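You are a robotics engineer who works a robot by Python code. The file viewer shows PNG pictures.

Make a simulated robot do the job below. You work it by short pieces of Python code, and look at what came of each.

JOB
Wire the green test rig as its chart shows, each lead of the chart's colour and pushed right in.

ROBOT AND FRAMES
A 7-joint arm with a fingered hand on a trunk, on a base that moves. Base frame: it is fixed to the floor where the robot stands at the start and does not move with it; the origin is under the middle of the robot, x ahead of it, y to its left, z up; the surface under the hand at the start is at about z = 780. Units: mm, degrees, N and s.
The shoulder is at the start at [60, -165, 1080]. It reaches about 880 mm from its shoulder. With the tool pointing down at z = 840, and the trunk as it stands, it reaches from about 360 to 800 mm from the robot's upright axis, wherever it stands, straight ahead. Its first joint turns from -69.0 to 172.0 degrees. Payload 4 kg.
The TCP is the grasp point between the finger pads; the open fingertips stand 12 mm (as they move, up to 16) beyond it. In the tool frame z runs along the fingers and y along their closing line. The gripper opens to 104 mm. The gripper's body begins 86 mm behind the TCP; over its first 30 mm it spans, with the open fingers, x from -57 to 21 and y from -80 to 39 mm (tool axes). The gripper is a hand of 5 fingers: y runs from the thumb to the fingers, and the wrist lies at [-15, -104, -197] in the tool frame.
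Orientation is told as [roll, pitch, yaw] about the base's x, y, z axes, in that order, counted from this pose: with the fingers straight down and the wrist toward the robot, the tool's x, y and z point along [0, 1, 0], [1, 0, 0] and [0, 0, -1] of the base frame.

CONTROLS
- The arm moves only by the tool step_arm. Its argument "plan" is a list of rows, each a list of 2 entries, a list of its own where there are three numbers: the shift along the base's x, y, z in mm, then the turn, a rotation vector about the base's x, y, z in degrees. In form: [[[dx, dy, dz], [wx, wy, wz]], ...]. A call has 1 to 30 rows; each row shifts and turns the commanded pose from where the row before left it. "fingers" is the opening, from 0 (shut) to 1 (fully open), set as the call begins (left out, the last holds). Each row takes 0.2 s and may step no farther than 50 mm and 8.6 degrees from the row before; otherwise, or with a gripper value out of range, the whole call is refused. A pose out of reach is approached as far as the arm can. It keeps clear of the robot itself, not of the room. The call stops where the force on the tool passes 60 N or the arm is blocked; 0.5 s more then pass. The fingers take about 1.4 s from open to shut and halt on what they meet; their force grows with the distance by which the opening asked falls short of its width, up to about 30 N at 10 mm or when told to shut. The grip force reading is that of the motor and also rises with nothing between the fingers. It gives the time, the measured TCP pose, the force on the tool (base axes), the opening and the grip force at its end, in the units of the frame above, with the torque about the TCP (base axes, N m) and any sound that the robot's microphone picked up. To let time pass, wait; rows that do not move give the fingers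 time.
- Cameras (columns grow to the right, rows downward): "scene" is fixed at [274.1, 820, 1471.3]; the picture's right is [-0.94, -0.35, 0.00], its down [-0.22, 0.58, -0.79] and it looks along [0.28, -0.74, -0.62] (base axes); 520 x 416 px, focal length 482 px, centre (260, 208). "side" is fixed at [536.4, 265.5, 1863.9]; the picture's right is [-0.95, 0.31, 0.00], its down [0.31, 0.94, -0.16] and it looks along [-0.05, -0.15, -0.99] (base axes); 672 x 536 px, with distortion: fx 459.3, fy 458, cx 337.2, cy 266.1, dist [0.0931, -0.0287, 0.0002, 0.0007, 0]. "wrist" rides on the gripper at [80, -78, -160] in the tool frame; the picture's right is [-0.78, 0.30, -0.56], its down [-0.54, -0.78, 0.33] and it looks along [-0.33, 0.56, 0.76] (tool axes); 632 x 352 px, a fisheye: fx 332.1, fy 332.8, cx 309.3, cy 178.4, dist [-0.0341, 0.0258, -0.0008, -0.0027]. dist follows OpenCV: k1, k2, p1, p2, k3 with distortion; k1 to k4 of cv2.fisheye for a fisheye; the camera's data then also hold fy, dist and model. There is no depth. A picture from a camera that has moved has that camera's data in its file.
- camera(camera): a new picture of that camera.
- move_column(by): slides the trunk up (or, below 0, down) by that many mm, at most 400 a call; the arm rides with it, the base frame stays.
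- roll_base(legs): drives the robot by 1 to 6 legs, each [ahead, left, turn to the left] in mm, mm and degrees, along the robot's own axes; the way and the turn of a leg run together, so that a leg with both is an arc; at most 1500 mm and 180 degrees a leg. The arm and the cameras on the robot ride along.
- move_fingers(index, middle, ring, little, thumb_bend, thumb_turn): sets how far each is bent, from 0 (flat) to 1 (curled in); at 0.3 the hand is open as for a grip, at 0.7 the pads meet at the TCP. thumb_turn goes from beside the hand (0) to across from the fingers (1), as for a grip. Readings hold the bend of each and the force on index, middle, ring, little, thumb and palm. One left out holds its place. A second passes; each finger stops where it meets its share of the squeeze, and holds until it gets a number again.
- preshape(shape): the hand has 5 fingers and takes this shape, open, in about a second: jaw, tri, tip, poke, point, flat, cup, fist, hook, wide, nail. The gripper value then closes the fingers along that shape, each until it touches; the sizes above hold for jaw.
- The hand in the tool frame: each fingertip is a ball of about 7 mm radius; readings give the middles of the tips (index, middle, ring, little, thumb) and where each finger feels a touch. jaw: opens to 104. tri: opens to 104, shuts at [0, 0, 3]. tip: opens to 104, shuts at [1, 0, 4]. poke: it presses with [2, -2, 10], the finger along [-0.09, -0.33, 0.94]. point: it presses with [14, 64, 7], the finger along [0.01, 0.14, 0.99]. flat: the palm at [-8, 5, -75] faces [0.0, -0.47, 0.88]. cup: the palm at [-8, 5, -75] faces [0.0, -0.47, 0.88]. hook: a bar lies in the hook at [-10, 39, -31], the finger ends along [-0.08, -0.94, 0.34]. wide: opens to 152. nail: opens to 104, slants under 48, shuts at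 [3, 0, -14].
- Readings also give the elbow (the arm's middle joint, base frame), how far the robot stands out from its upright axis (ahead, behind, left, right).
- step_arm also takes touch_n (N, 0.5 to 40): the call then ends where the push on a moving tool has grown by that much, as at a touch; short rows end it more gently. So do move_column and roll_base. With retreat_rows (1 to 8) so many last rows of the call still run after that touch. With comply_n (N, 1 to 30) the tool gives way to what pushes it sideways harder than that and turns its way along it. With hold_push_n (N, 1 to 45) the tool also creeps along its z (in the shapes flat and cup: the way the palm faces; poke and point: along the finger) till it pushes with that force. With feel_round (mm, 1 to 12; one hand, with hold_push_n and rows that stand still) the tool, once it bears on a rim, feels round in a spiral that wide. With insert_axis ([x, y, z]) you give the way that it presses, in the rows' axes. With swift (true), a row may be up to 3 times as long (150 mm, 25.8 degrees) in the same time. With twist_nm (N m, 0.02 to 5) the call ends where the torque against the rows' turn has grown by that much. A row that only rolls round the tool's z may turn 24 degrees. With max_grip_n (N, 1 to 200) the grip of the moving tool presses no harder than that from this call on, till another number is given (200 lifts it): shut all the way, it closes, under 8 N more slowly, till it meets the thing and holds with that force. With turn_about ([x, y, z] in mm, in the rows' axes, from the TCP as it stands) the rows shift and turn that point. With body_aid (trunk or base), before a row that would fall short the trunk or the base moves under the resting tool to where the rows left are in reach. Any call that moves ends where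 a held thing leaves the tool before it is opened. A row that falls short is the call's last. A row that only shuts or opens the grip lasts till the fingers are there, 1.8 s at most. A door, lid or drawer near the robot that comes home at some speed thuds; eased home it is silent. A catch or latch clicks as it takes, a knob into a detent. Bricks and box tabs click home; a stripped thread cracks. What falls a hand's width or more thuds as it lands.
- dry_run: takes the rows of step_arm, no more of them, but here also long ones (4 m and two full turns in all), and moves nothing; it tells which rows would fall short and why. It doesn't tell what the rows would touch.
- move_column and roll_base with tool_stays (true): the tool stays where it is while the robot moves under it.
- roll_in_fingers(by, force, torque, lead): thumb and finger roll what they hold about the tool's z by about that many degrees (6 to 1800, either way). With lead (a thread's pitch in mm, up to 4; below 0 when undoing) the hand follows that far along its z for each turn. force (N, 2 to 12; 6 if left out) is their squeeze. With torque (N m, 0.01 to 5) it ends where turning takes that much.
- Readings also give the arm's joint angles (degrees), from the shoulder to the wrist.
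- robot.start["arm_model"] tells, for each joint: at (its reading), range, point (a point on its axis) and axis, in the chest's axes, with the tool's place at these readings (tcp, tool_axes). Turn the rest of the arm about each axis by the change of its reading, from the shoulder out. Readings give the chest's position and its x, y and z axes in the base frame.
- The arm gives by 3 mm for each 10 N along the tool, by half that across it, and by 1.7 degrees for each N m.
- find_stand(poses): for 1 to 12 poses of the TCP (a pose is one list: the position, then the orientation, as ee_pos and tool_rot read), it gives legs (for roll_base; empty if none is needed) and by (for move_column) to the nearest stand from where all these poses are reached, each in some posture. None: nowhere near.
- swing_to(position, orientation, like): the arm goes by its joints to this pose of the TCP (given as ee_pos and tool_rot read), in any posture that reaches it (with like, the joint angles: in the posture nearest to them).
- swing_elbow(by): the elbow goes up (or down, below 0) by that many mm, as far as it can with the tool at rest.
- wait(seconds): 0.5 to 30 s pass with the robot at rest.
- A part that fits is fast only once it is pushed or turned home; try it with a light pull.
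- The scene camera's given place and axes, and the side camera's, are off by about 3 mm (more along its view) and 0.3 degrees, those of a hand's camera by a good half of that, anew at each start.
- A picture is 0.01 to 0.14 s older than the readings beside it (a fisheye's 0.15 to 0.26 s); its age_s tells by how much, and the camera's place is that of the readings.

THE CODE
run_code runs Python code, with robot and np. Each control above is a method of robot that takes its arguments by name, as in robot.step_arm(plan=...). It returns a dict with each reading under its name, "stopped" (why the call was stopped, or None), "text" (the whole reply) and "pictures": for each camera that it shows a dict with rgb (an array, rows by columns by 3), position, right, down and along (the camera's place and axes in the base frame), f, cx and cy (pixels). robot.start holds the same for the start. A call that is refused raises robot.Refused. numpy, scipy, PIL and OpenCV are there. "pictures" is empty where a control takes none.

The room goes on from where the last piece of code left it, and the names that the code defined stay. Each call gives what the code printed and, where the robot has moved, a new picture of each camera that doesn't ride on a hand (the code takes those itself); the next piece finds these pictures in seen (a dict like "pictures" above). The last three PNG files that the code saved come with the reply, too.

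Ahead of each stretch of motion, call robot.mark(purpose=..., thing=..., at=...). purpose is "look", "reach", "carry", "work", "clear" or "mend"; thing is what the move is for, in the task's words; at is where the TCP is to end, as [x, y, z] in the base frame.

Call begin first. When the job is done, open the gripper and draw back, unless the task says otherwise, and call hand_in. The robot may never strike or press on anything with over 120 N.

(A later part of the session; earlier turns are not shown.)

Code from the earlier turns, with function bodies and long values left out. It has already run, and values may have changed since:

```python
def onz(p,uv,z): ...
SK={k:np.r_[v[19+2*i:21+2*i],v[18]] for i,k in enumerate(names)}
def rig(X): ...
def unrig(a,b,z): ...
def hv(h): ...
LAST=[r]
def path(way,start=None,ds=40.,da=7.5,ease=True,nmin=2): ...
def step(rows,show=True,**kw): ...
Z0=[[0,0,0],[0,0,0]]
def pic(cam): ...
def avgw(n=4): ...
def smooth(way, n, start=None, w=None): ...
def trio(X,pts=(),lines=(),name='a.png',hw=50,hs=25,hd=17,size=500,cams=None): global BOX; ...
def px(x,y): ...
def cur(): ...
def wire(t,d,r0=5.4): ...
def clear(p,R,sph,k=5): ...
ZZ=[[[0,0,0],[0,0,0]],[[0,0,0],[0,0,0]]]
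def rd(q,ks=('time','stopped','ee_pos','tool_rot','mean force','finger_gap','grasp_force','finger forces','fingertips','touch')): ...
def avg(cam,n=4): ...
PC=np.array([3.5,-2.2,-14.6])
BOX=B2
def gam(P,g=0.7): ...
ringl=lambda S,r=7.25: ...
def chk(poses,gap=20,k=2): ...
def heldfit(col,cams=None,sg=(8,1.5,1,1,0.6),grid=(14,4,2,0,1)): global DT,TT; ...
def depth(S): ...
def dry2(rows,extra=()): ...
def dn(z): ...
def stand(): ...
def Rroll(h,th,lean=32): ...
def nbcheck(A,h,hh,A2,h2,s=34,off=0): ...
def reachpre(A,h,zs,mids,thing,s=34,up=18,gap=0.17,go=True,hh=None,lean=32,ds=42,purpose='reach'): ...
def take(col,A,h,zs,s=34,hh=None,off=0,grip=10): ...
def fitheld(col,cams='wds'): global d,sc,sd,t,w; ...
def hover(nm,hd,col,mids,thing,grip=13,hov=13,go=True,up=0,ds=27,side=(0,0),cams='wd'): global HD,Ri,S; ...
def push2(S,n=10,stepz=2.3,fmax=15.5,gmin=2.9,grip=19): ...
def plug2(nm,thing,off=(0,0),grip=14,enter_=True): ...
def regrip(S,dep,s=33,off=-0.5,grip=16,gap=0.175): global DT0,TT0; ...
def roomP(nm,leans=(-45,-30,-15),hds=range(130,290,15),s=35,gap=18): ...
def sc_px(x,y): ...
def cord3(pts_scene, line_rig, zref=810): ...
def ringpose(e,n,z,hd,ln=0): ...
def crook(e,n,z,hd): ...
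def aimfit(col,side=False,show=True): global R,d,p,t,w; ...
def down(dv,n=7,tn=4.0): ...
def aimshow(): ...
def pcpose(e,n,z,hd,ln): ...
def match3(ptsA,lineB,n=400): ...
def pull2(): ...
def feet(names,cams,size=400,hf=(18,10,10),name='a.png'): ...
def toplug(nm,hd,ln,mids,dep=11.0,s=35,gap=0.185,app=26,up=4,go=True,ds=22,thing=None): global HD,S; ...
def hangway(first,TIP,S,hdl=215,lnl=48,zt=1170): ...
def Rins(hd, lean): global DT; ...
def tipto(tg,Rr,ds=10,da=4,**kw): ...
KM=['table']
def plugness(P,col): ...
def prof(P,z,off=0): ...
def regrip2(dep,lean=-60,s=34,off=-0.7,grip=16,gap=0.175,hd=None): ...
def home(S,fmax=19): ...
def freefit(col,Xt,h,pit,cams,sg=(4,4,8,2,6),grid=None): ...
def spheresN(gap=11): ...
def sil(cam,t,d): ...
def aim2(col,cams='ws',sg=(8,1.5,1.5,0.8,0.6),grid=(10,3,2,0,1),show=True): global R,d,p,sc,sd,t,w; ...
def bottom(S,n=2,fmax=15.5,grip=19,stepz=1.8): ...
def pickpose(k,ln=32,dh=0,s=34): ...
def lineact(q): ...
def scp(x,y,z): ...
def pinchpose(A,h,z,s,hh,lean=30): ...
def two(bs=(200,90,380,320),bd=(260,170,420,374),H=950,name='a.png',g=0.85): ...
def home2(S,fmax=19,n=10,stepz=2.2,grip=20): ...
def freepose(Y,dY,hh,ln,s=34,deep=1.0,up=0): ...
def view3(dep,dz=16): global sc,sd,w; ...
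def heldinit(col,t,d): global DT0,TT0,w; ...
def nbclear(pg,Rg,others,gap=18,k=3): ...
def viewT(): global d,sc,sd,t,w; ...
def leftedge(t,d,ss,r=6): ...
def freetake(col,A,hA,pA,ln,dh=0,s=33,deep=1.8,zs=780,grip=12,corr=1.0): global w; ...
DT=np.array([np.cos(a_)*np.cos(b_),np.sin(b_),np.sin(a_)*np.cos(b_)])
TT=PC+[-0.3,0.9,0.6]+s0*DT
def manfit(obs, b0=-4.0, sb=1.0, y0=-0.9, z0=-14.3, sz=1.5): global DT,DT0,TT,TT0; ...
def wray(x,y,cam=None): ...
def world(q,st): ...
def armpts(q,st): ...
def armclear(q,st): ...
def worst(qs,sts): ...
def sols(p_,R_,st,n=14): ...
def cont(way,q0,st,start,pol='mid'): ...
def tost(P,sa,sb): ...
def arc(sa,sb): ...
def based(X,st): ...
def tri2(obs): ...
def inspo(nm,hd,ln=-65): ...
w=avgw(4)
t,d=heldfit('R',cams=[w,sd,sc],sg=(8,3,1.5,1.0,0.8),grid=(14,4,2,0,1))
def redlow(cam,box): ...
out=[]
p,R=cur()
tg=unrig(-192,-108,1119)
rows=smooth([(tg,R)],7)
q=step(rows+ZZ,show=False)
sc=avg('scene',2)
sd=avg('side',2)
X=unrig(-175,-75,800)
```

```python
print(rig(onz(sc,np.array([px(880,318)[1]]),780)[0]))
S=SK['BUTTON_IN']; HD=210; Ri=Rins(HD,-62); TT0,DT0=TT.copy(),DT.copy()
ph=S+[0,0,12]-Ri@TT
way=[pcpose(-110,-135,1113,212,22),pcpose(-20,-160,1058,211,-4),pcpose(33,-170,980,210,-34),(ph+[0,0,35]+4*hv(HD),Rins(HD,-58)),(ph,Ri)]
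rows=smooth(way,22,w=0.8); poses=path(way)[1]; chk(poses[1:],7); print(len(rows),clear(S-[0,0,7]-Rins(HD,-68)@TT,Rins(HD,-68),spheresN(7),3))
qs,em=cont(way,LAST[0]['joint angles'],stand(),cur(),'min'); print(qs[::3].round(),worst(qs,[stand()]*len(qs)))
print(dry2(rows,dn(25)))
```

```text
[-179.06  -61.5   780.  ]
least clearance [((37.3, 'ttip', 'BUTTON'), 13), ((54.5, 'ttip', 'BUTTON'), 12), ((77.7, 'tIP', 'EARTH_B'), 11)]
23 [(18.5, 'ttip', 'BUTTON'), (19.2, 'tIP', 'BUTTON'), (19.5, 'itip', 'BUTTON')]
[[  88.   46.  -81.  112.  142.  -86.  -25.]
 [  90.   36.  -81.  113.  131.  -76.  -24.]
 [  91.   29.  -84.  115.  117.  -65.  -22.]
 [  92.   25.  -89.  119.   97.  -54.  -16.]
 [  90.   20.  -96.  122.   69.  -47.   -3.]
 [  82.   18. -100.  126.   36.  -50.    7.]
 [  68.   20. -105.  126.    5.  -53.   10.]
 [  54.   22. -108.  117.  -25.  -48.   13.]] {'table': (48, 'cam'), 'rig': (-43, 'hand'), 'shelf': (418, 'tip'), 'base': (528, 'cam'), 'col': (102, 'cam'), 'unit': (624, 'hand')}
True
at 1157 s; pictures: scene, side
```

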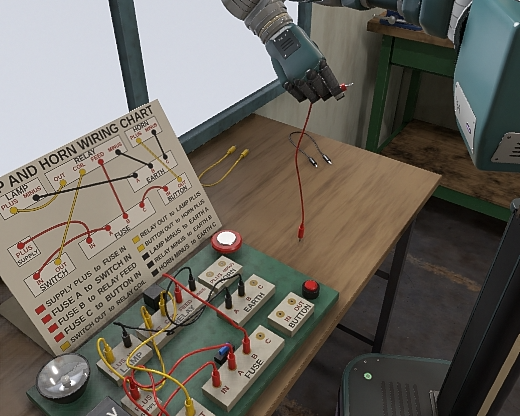

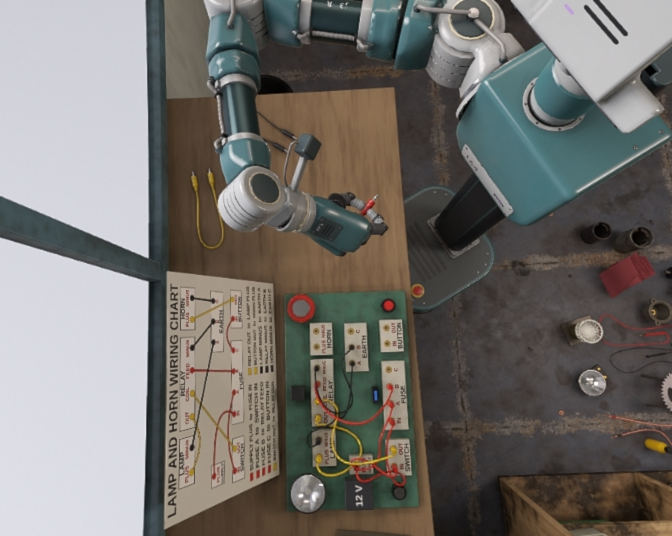

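```python
robot.mark(purpose='carry',thing='red plug to BUTTON IN',at=ph.tolist())
q=step(rows+ZZ,show=False); rd(q,('time','stopped','ee_pos','tool_rot','mean force','finger_gap','finger forces','touch','joint angles'))
lat,al,sd_,al_=aim2('R','wds',sg=(8,2,1.5,0.8,0.6))
```

```text
time 1161.7; stopped None; ee_pos [445.2, 319.3, 863.1]; tool_rot [-62.1, -1.5, 119.0]; mean force [0.19, 0.09, -0.48]; finger_gap 4.1; finger forces [9.3, 0.1, 0.0, 0.1, 9.3, 0.0]; touch [[8.2, 2.9, -9.8], None, None, None, [7.3, -8.0, -9.9]]; joint angles [54.6, 21.1, -109.3, 118.2, -24.8, -50.1, 12.8]
edges [14, 11, 9] rms 0.70 x [-11.22   0.67   0.16   1.16  -0.63] sd [2.59 1.28 0.19 0.44 0.22] bias [-0.06 -0.27  0.23]
held: TT [35.65 -5.1  -8.38] a 7.1 b -0.8
ring seen: side 0.2 along -1.4 score 0.24 | tip-S [-7.9  -3.69 15.56] | side as seen -4.3, along by model -7.7 | tilt 21
at 1162 s; pictures: scene, side, a.png
```

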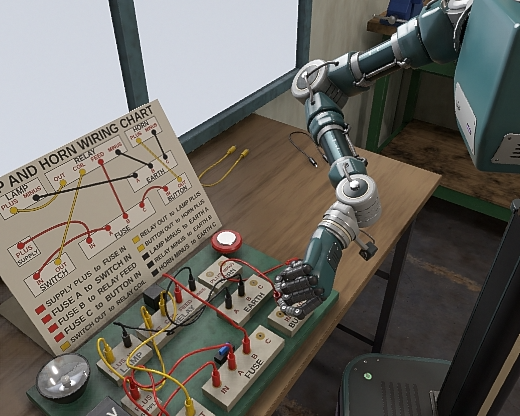

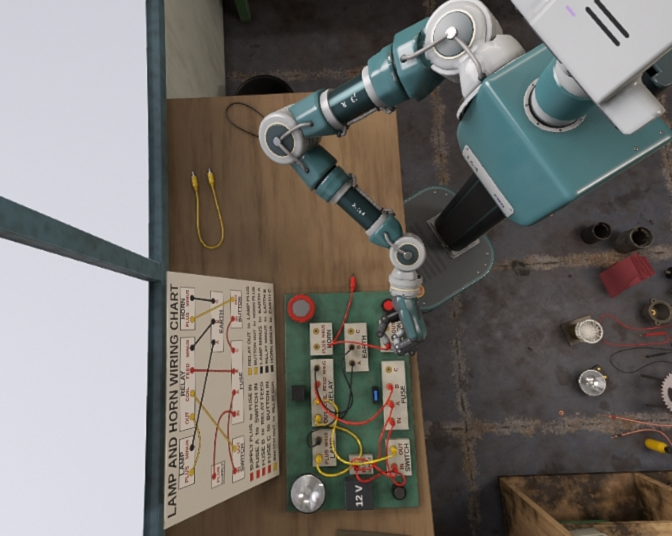

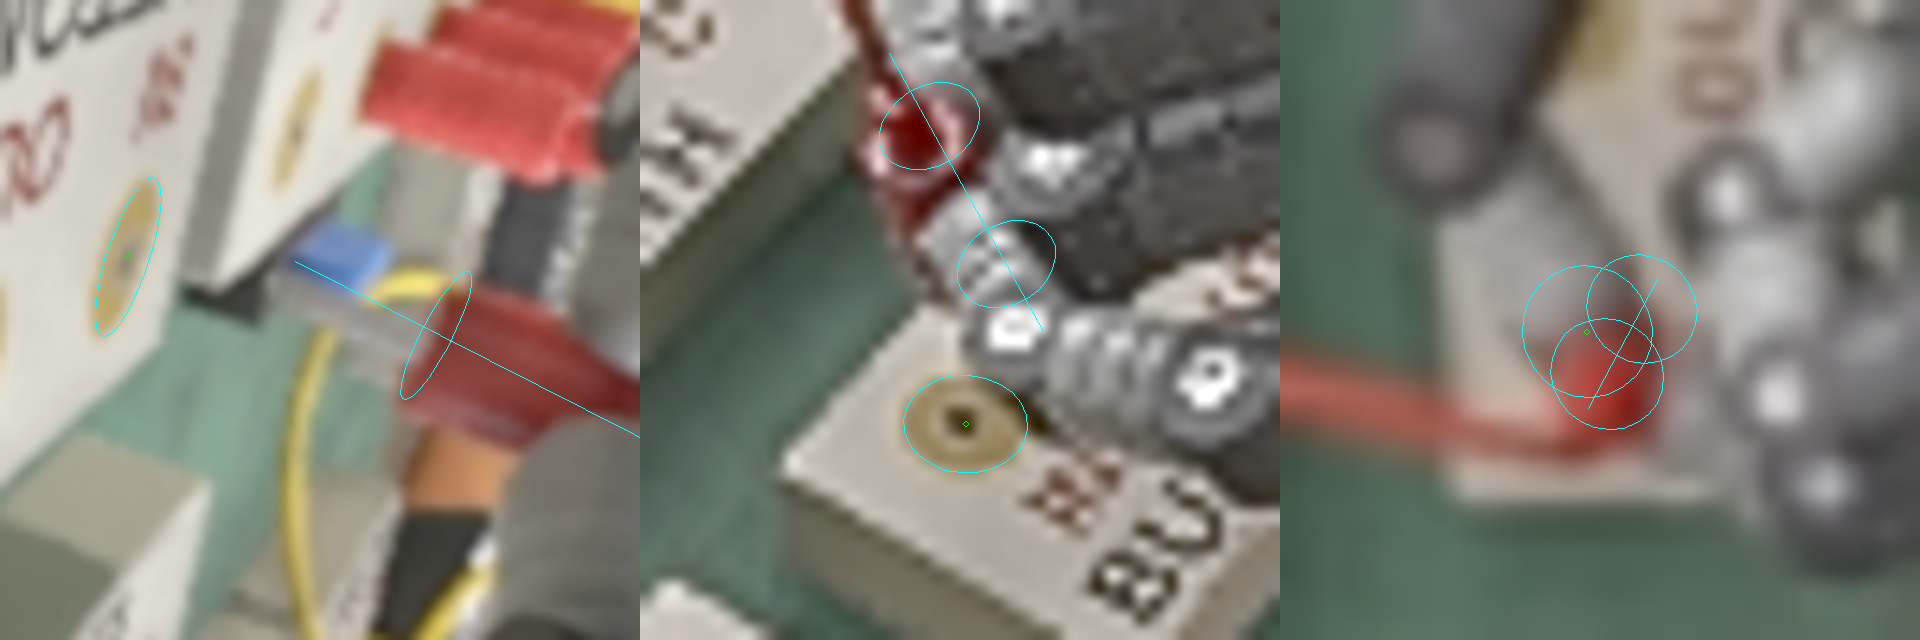

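```python
trio(t-22*d,lines=[ringl(S)],pts=[S],hw=56,hs=22,hd=16,size=660,cams=(gam(w,0.75),gam(sc,0.65),gam(sd,0.75)))
sv=BOX; trio(t-22*d,lines=wire(t,d,6)+[ringl(S)],pts=[S],hw=56,hs=22,hd=16,size=660,cams=(gam(w,0.75),gam(sc,0.65),gam(sd,0.75)),name='b.png'); print(LAST[0]['fingertips'])
```

```text
[[6.8, 7.5, -14.0], [-8.6, -2.0, -57.4], [-24.9, -4.6, -65.1], [-37.4, -5.1, -70.9], [4.6, -12.9, -15.3]]
at 1162 s; pictures: a.png, b.png
```

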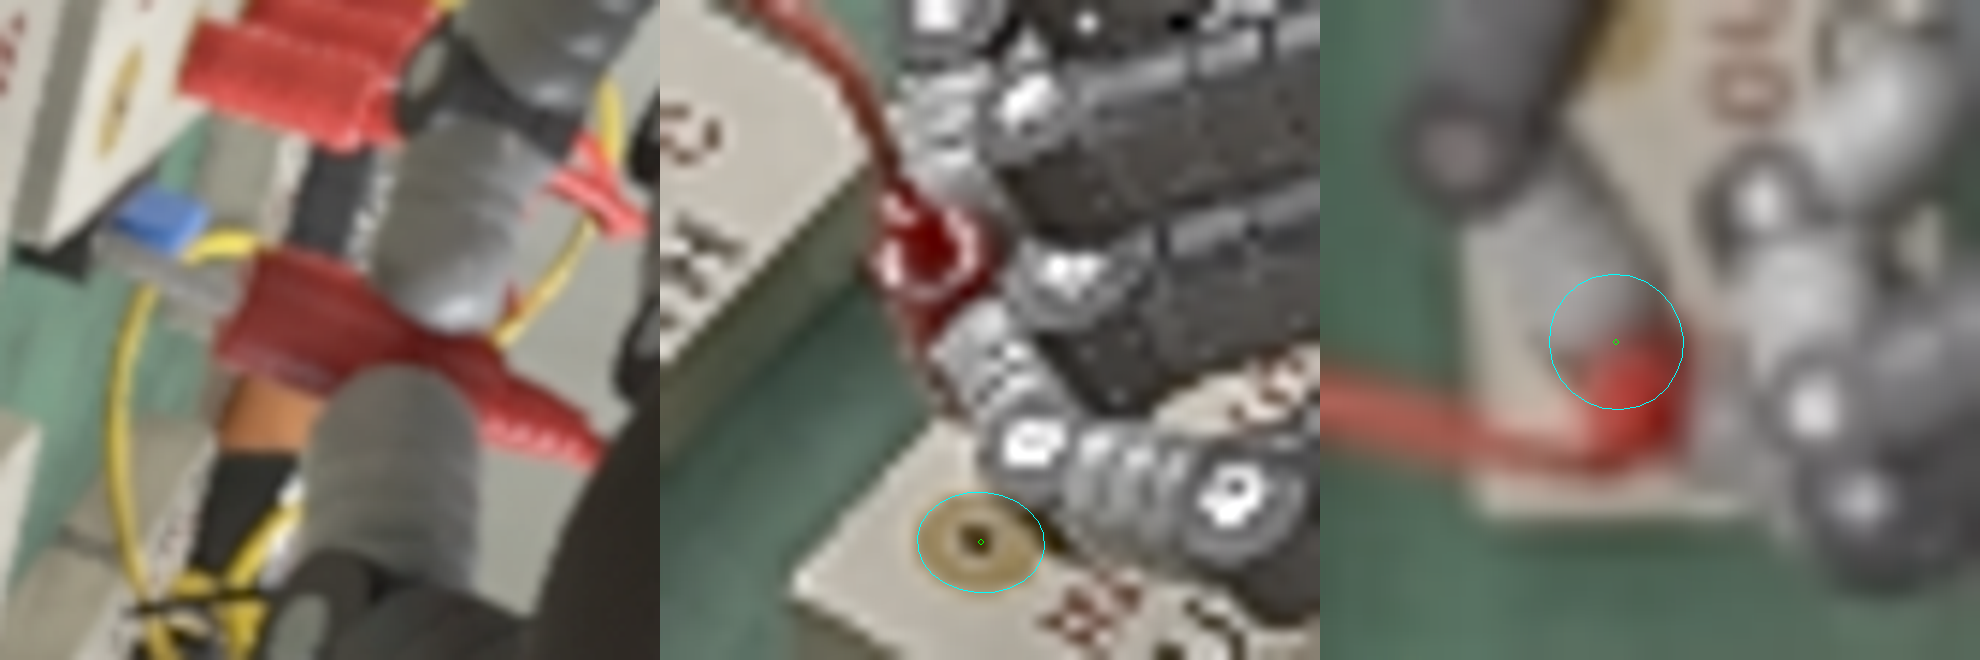

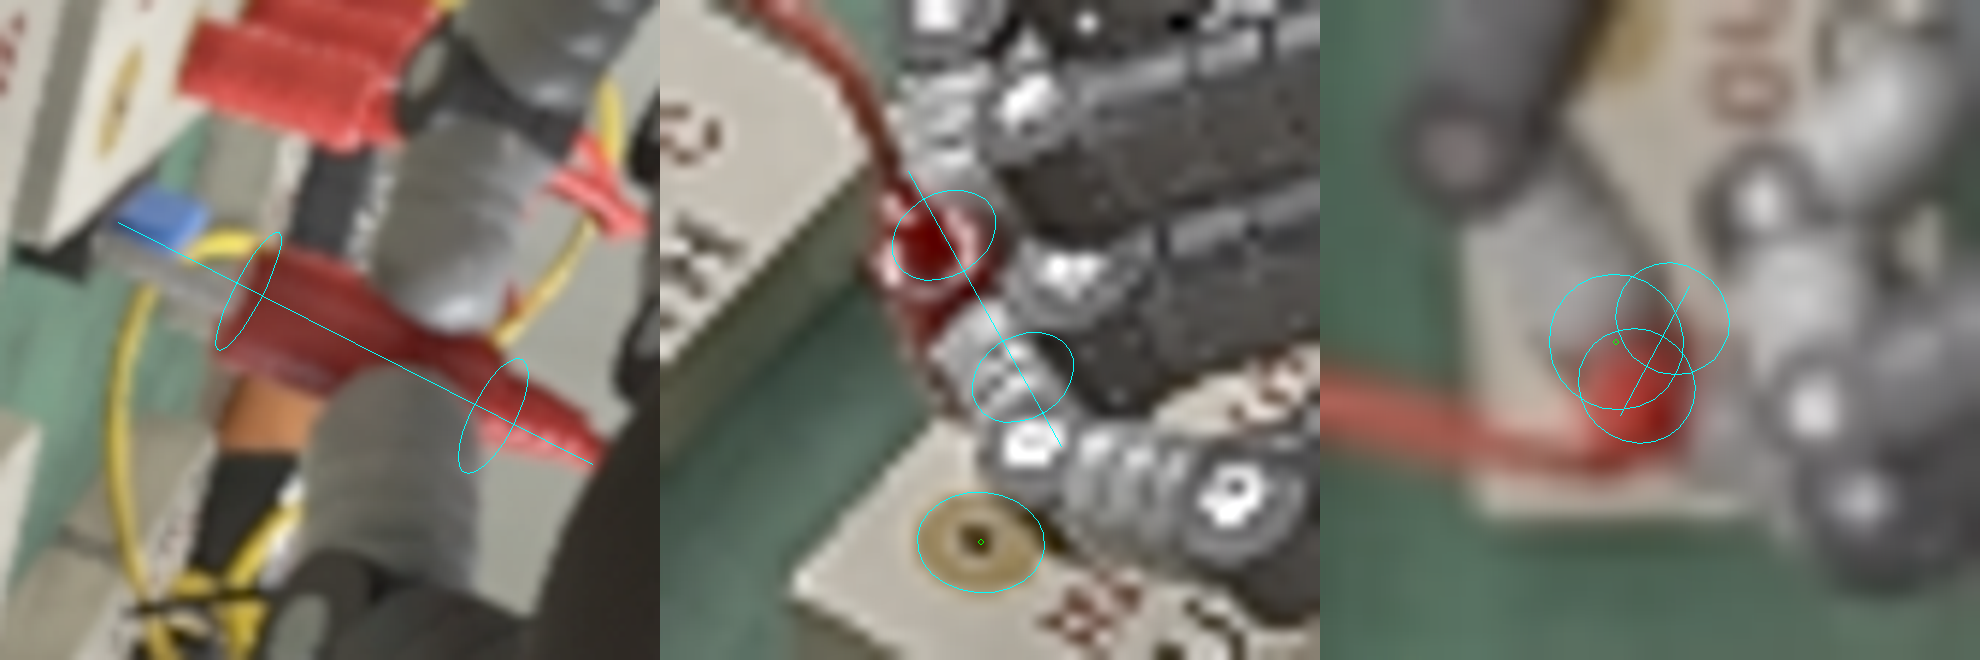

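```python
BOX=sv
t,d=manfit([(0,103,240),(13.6,240,304),(53,592,450),(40.3,932,250),(53,895,183),(15,992,385),(40.3,1636,388)],b0=0,sb=2.5,y0=-3.0,z0=-10,sz=1.2)
print(TT,DT)
trio(t-22*d,lines=wire(t,d,6)+[ringl(S)],pts=[S],hw=56,hs=22,hd=16,size=660,cams=(gam(w,0.75),gam(sc,0.65),gam(sd,0.75)),name='b.png')
```

```text
a 6.6 b -5.0 y -3.6 z -10.2 s 32.9 res [-0.5  0.  -1.3 -1.4  2.   1.1 -0.7  0.3 -0.9  0.8  1.3 -1.3 -0.2  2.3 -2.  -1.  -0.1] tip-S [-5.8  -4.1  14.38] tilt 22
[35.89 -6.5  -6.4 ] [ 0.99 -0.09  0.11]
at 1162 s; pictures: b.png
```

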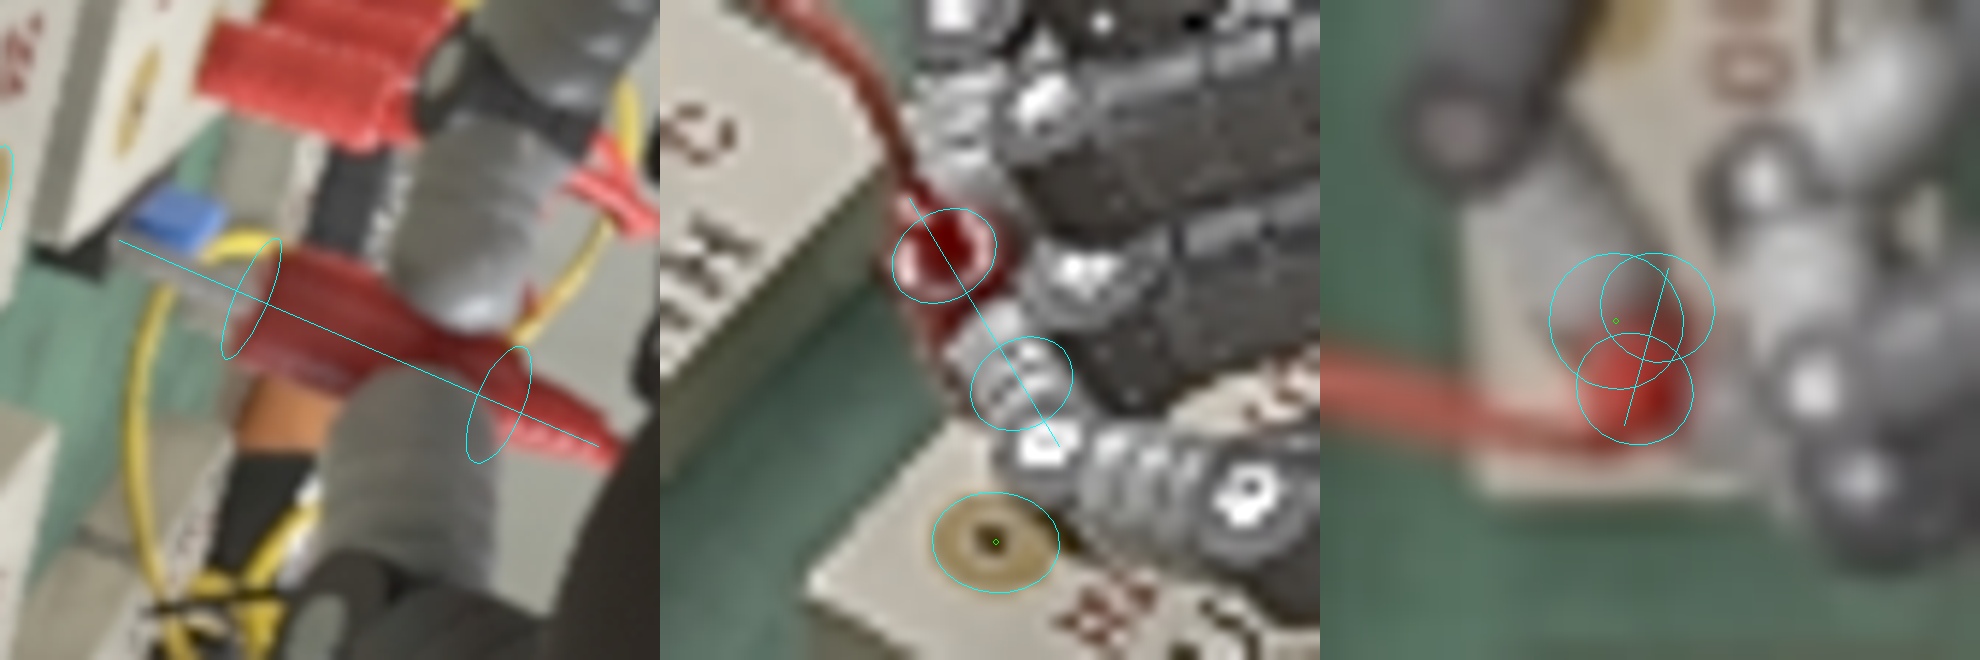

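```python
Rr=Rins(HD,-73); print(clear(S-[0,0,8]-Rr@TT,Rr,spheresN(5),4))
q=tipto(S+[0,0,4]-0.3*hv(HD),Rr,ds=5,da=3); rd(q,('time','stopped','mean force','finger_gap','finger forces','touch','fingertips'))
p,R=cur(); t=p+R@TT; d=R@DT; w=avgw(8); sc=avg('scene',10); sd=avg('side',8); print(t-S)
trio(t-18*d,lines=wire(t,d,6)+[ringl(S)],pts=[S],hw=56,hs=22,hd=16,size=660,cams=(gam(w,0.75),gam(sc,0.65),gam(sd,0.75)),name='b.png')
trio(t-18*d,hw=56,hs=22,hd=16,size=660,cams=(gam(w,0.75),gam(sc,0.65),gam(sd,0.75)))
```

```text
[(1.3, 'cam', 'table'), (16.4, 'tIP', 'BUTTON'), (17.6, 'ttip', 'BUTTON'), (19.8, 'itip', 'BUTTON')]
time 1163.2; stopped None; mean force [-0.1, 0.05, 0.03]; finger_gap 4.1; finger forces [9.1, 0.1, 0.0, 0.1, 9.4, 0.0]; touch [[6.9, 3.6, -9.2], None, None, None, [7.1, -8.3, -11.0]]; fingertips [[6.8, 7.5, -14.0], [-8.6, -2.0, -57.4], [-24.9, -4.6, -65.1], [-37.4, -5.1, -70.9], [4.6, -12.9, -15.3]]
[1.1  0.44 3.3 ]
at 1163 s; pictures: scene, side, b.png, a.png
```

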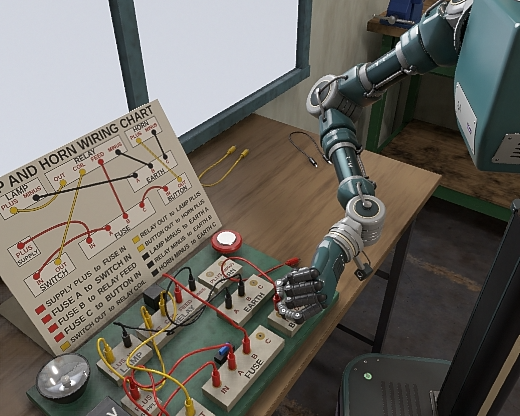

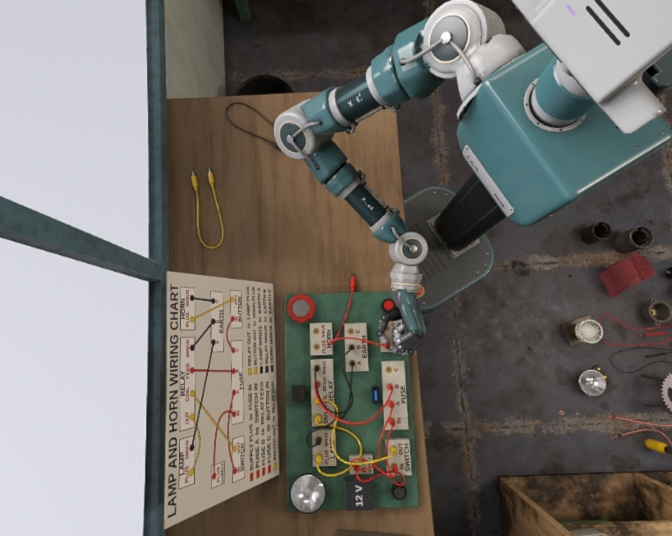

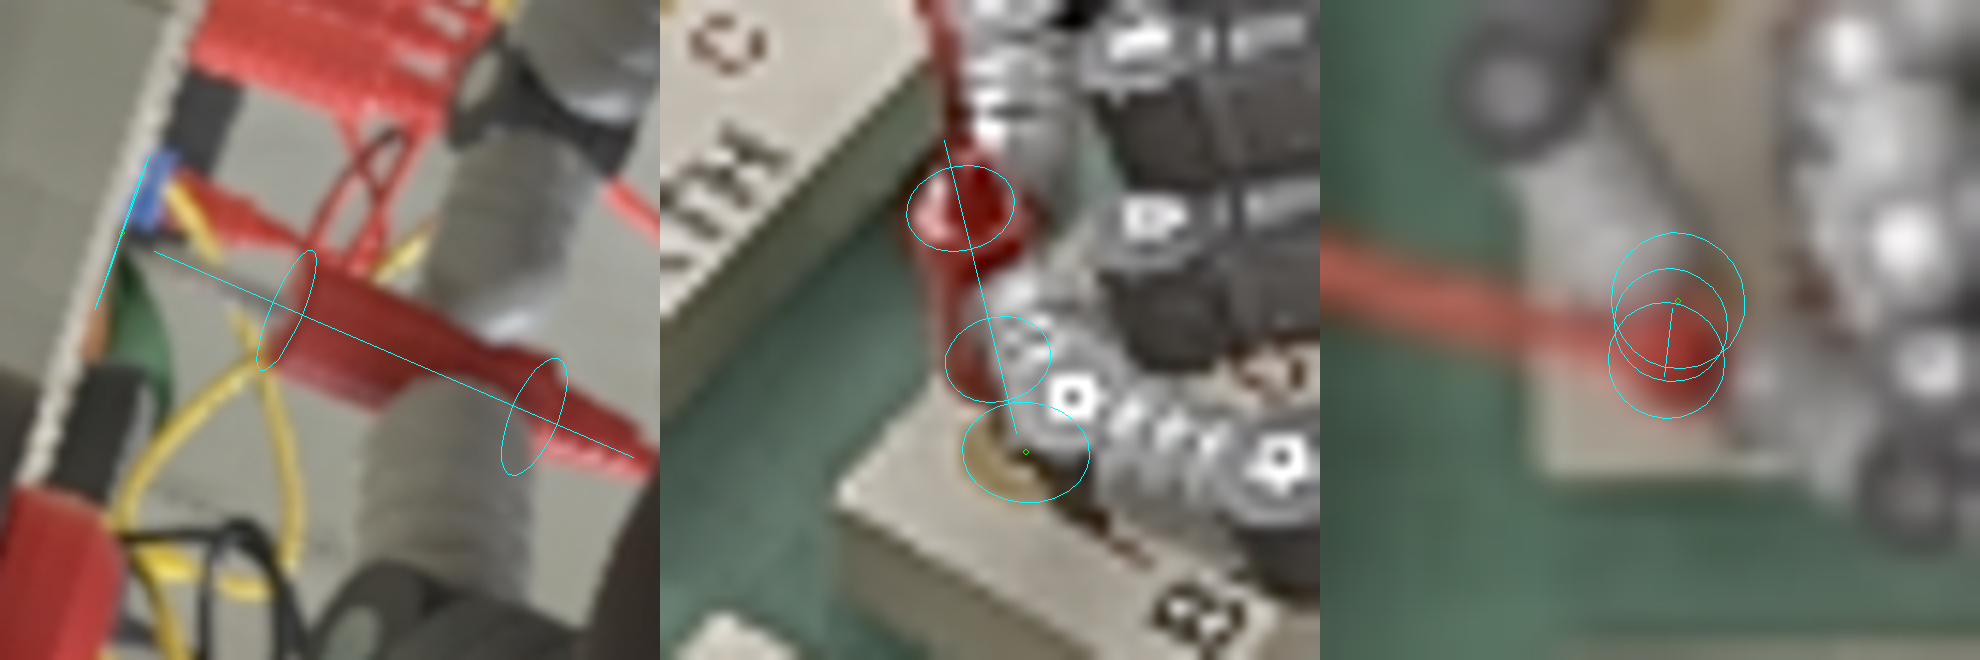

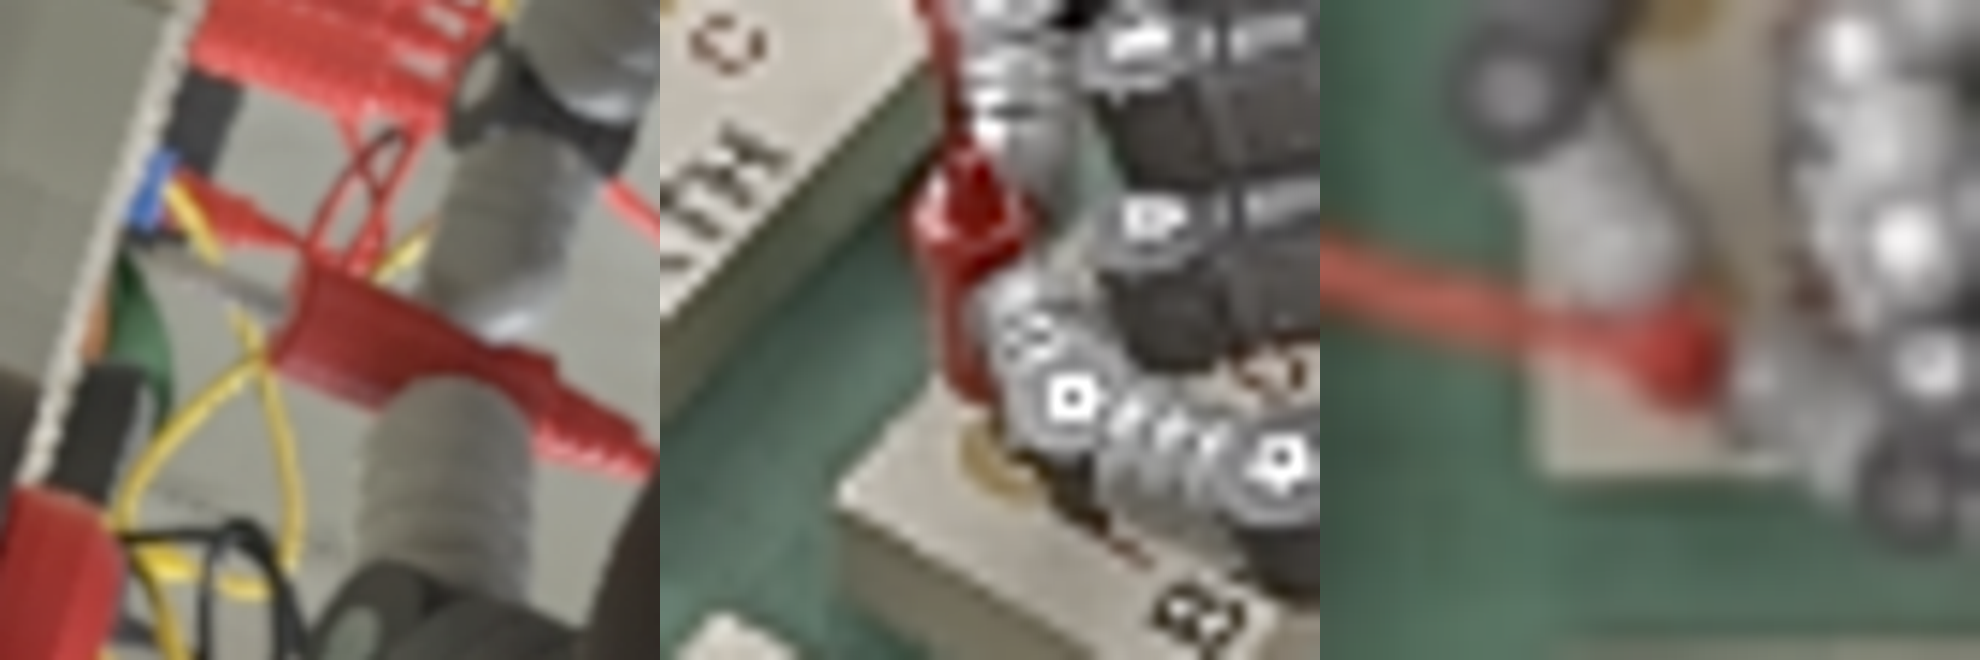

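```python
robot.mark(purpose='work',thing='red plug into BUTTON IN',at=(p-[0,0,10]).tolist())
rows=[[[-0.7,0,-1],[0,0,0]],[[-0.5,-0.05,-1],[0,0,0]]]+dn(1.0)*7
q=step(rows,touch_n=2.6,show=False); print(q['stopped']); lineact(q); print('depth',depth(S))
p,R=cur(); t=p+R@TT; d=R@DT; w=avgw(8); sc=avg('scene',10); sd=avg('side',8); print(t-S)
trio(t-18*d,lines=wire(t,d,6)+[ringl(S)],pts=[S],hw=56,hs=22,hd=16,size=660,cams=(gam(w,0.75),gam(sc,0.65),gam(sd,0.75)))
```

```text
stopped in row 6: the force on the tool changed by as much as was asked; the commanded pose now lies on the row's line, as far along as the tool got
Traceback (most recent call last):
  File "code448", line 3, in <module>
    q=step(rows,touch_n=2.6,show=False); print(q['stopped']); lineact(q); print('depth',depth(S))
                                                              ~~~~~~~^^^
  File "code323", line 5, in lineact
    p,R=cur(); f=np.array(q['mean force']); T=np.array(q['wrist_torque']); M=T-np.cross((S-p)/1000,f); L=np.array([-M[1],M[0],0])/max(f[2],1)*1000
                          ~^^^^^^^^^^^^^^
KeyError: 'mean force'
at 1165 s; pictures: scene, side
```

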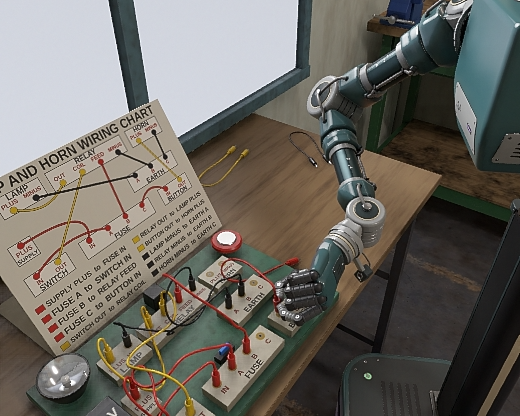

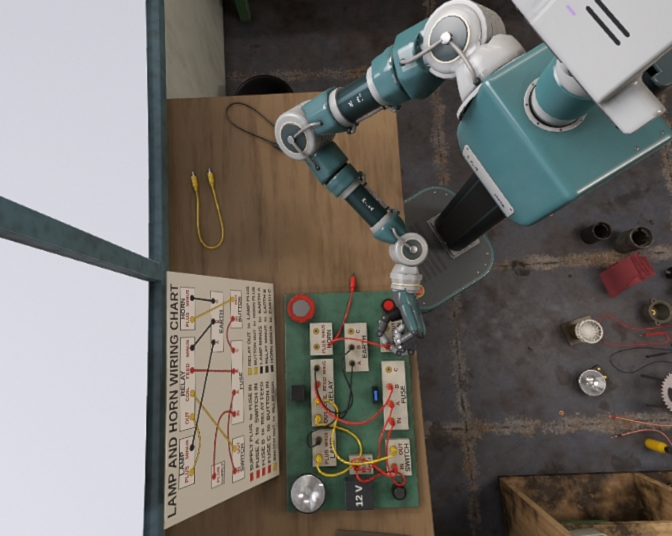

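```python
q=LAST[0]; rd(q,('wrist_force','wrist_torque','finger_gap','finger forces','touch','fingertips')); print('depth',depth(S))
p,R=cur(); t=p+R@TT; d=R@DT; w=avgw(8); sc=avg('scene',10); sd=avg('side',8); print(t-S)
trio(t-18*d,lines=wire(t,d,6)+[ringl(S)],pts=[S],hw=56,hs=22,hd=16,size=660,cams=(gam(w,0.75),gam(sc,0.65),gam(sd,0.75)),name='b.png')
trio(t-18*d,hw=56,hs=22,hd=16,size=660,cams=(gam(w,0.75),gam(sc,0.65),gam(sd,0.75)))
```

```text
wrist_force [0.1, 0.5, 0.2]; wrist_torque [-0.04, 0.01, -0.01]; finger_gap 4.1; finger forces [9.7, 0.0, 0.0, 0.1, 10.0, 0.0]; touch [[8.9, 2.6, -9.1], None, None, None, [6.6, -8.5, -9.1]]; fingertips [[7.2, 7.5, -12.3], [-8.6, -2.0, -57.4], [-24.9, -4.6, -65.1], [-37.4, -5.1, -70.9], [4.6, -12.9, -15.3]]
depth -0.48169511630317174
[-0.31  0.68  0.48]
at 1165 s; pictures: b.png, a.png
```

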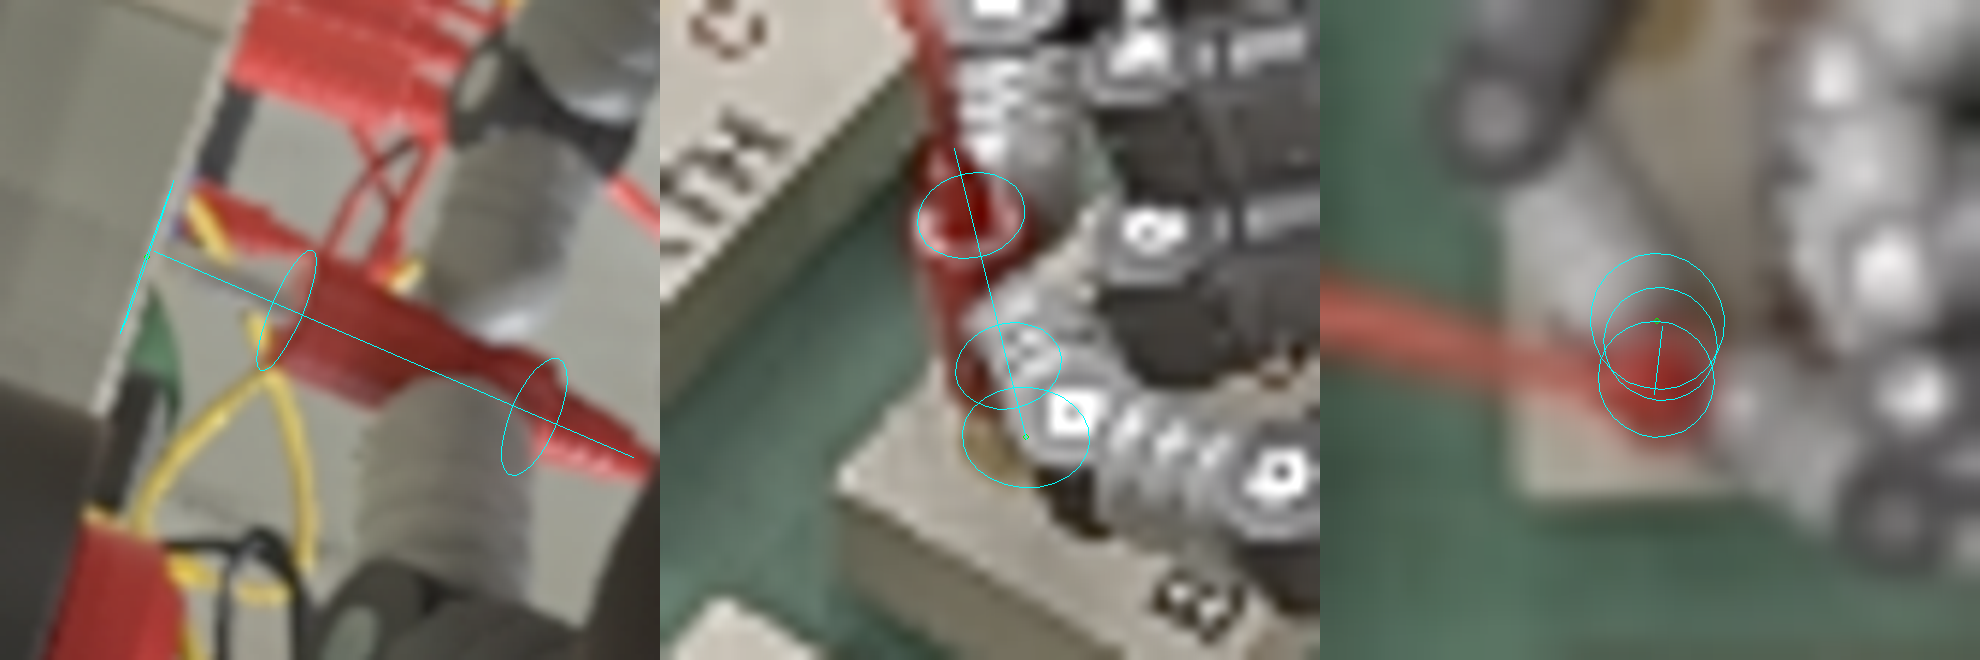

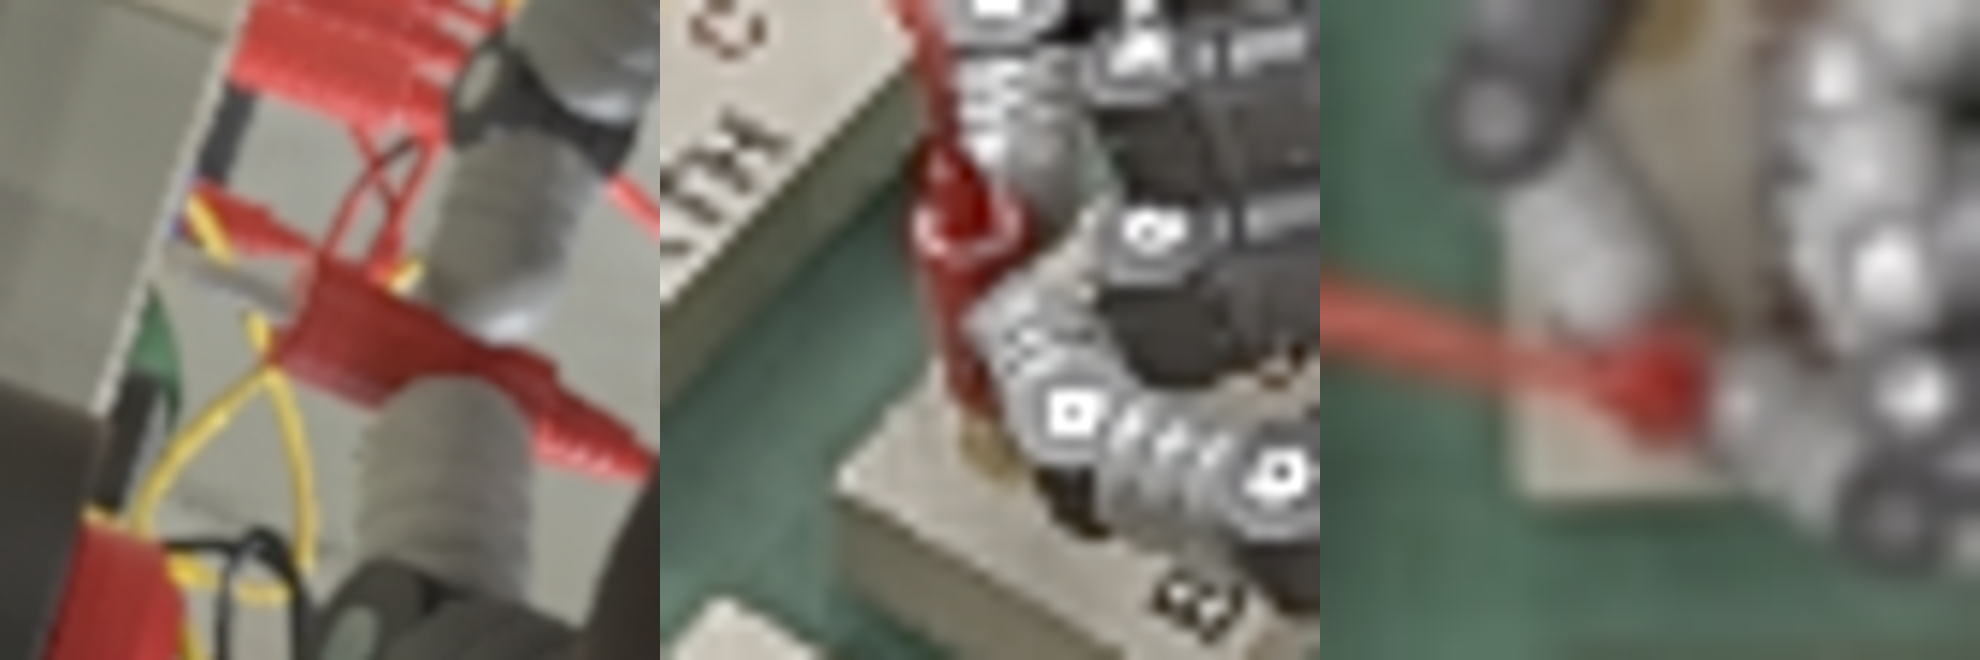

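```python
rows=[[[-0.3,-1.2,0.8],[0,0,0]],[[-0.1,-0.5,0],[0,0,0]],Z0]+dn(1.0)*8
q=step(rows,touch_n=2.6,show=False); print(q['stopped']); rd(q,('wrist_force','wrist_torque','finger_gap','finger forces','touch')); print('depth',depth(S))
p,R=cur(); t=p+R@TT; d=R@DT; w=avgw(8); sc=avg('scene',10); sd=avg('side',8); print(t-S)
trio(t-18*d,lines=wire(t,d,6)+[ringl(S)],pts=[S],hw=56,hs=22,hd=16,size=660,cams=(gam(w,0.75),gam(sc,0.65),gam(sd,0.75)))
```

```text
stopped in row 11: the force on the tool changed by as much as was asked; the commanded pose now lies on the row's line, as far along as the tool got
wrist_force [0.8, -1.3, 0.3]; wrist_torque [-0.05, -0.03, 0.0]; finger_gap 4.0; finger forces [8.2, 0.1, 0.0, 0.0, 9.4, 0.1]; touch [[-0.7, 3.4, -8.1], None, None, None, [3.2, -8.3, -7.9]]
depth 4.007613852694476
[-0.45 -1.27 -4.01]
at 1168 s; pictures: scene, side, a.png
```

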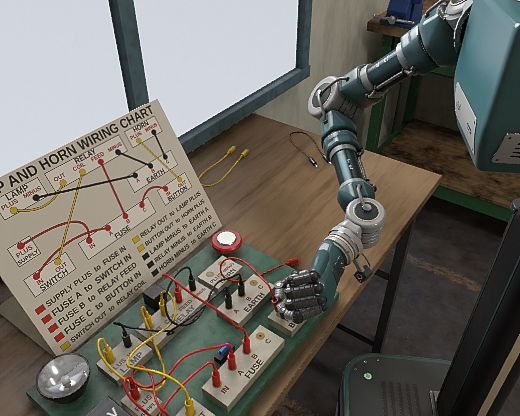

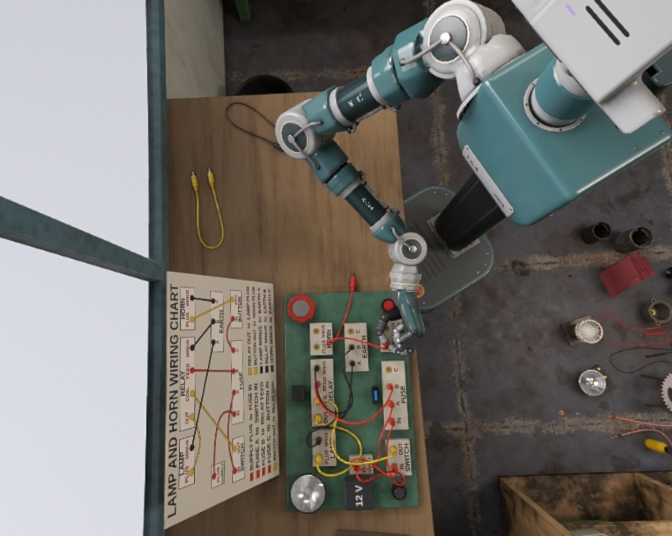

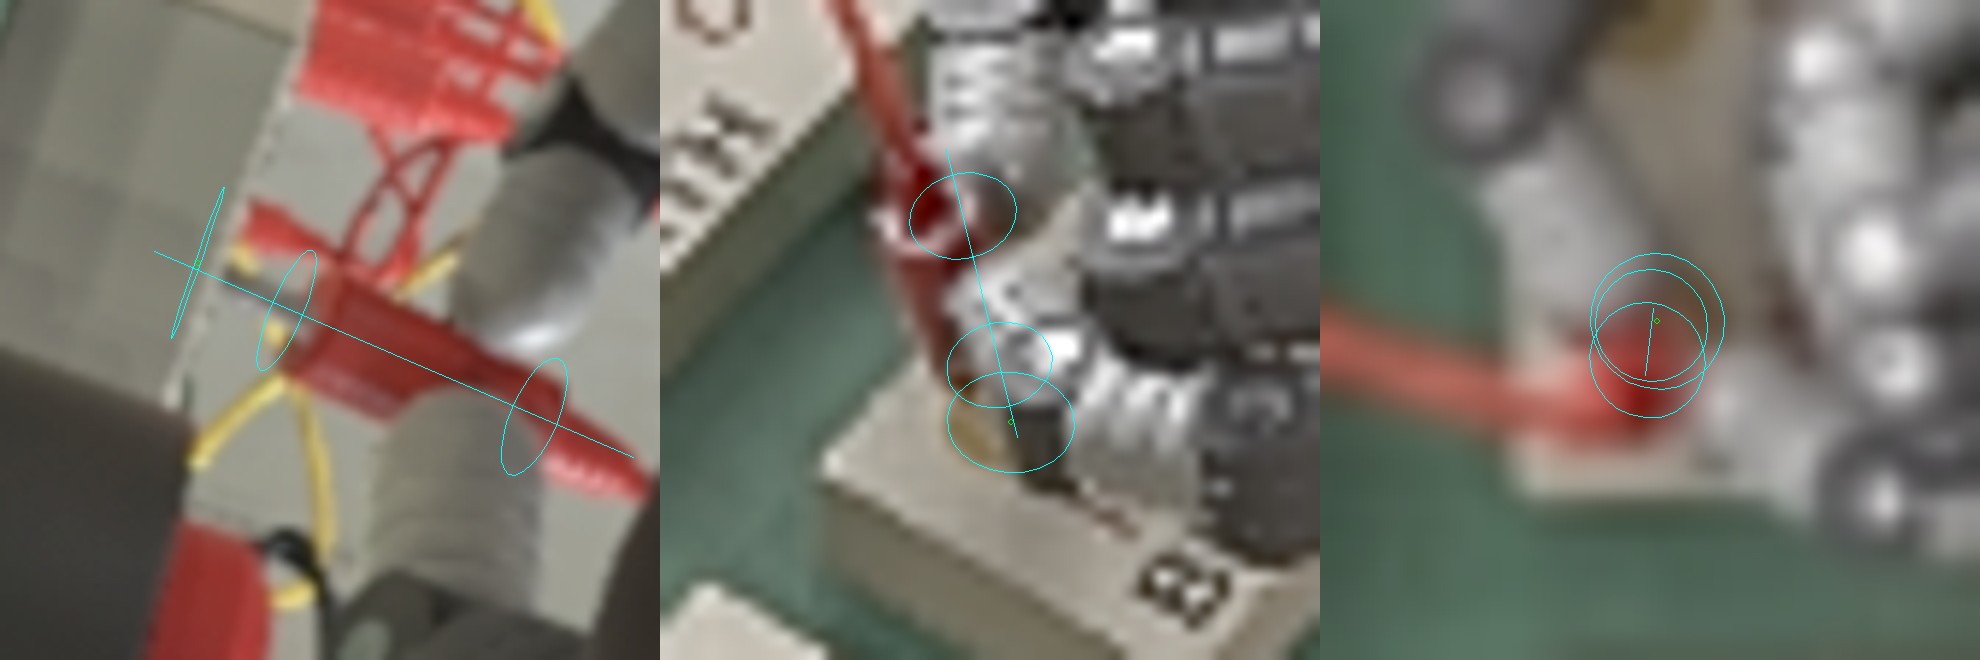

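```python
print(LAST[0]['fingertips'],LAST[0]['bend'],LAST[0]['grasp_force'])
w=avgw(12); sc=avg('scene',16); sd=avg('side',12)
trio(S+[0,0,18],pts=[S],hw=56,hs=20,hd=14,size=660,cams=(gam(w,0.75),gam(sc,0.65),gam(sd,0.75)))
```

```text
[[3.8, 7.6, -13.0], [-7.8, -2.8, -59.0], [-25.0, -3.8, -65.9], [-37.4, -5.1, -70.9], [4.5, -12.9, -15.2]] [0.75, 1.0, 1.0, 1.0, 0.5, 1.0] 9.2
at 1168 s; pictures: a.png
```

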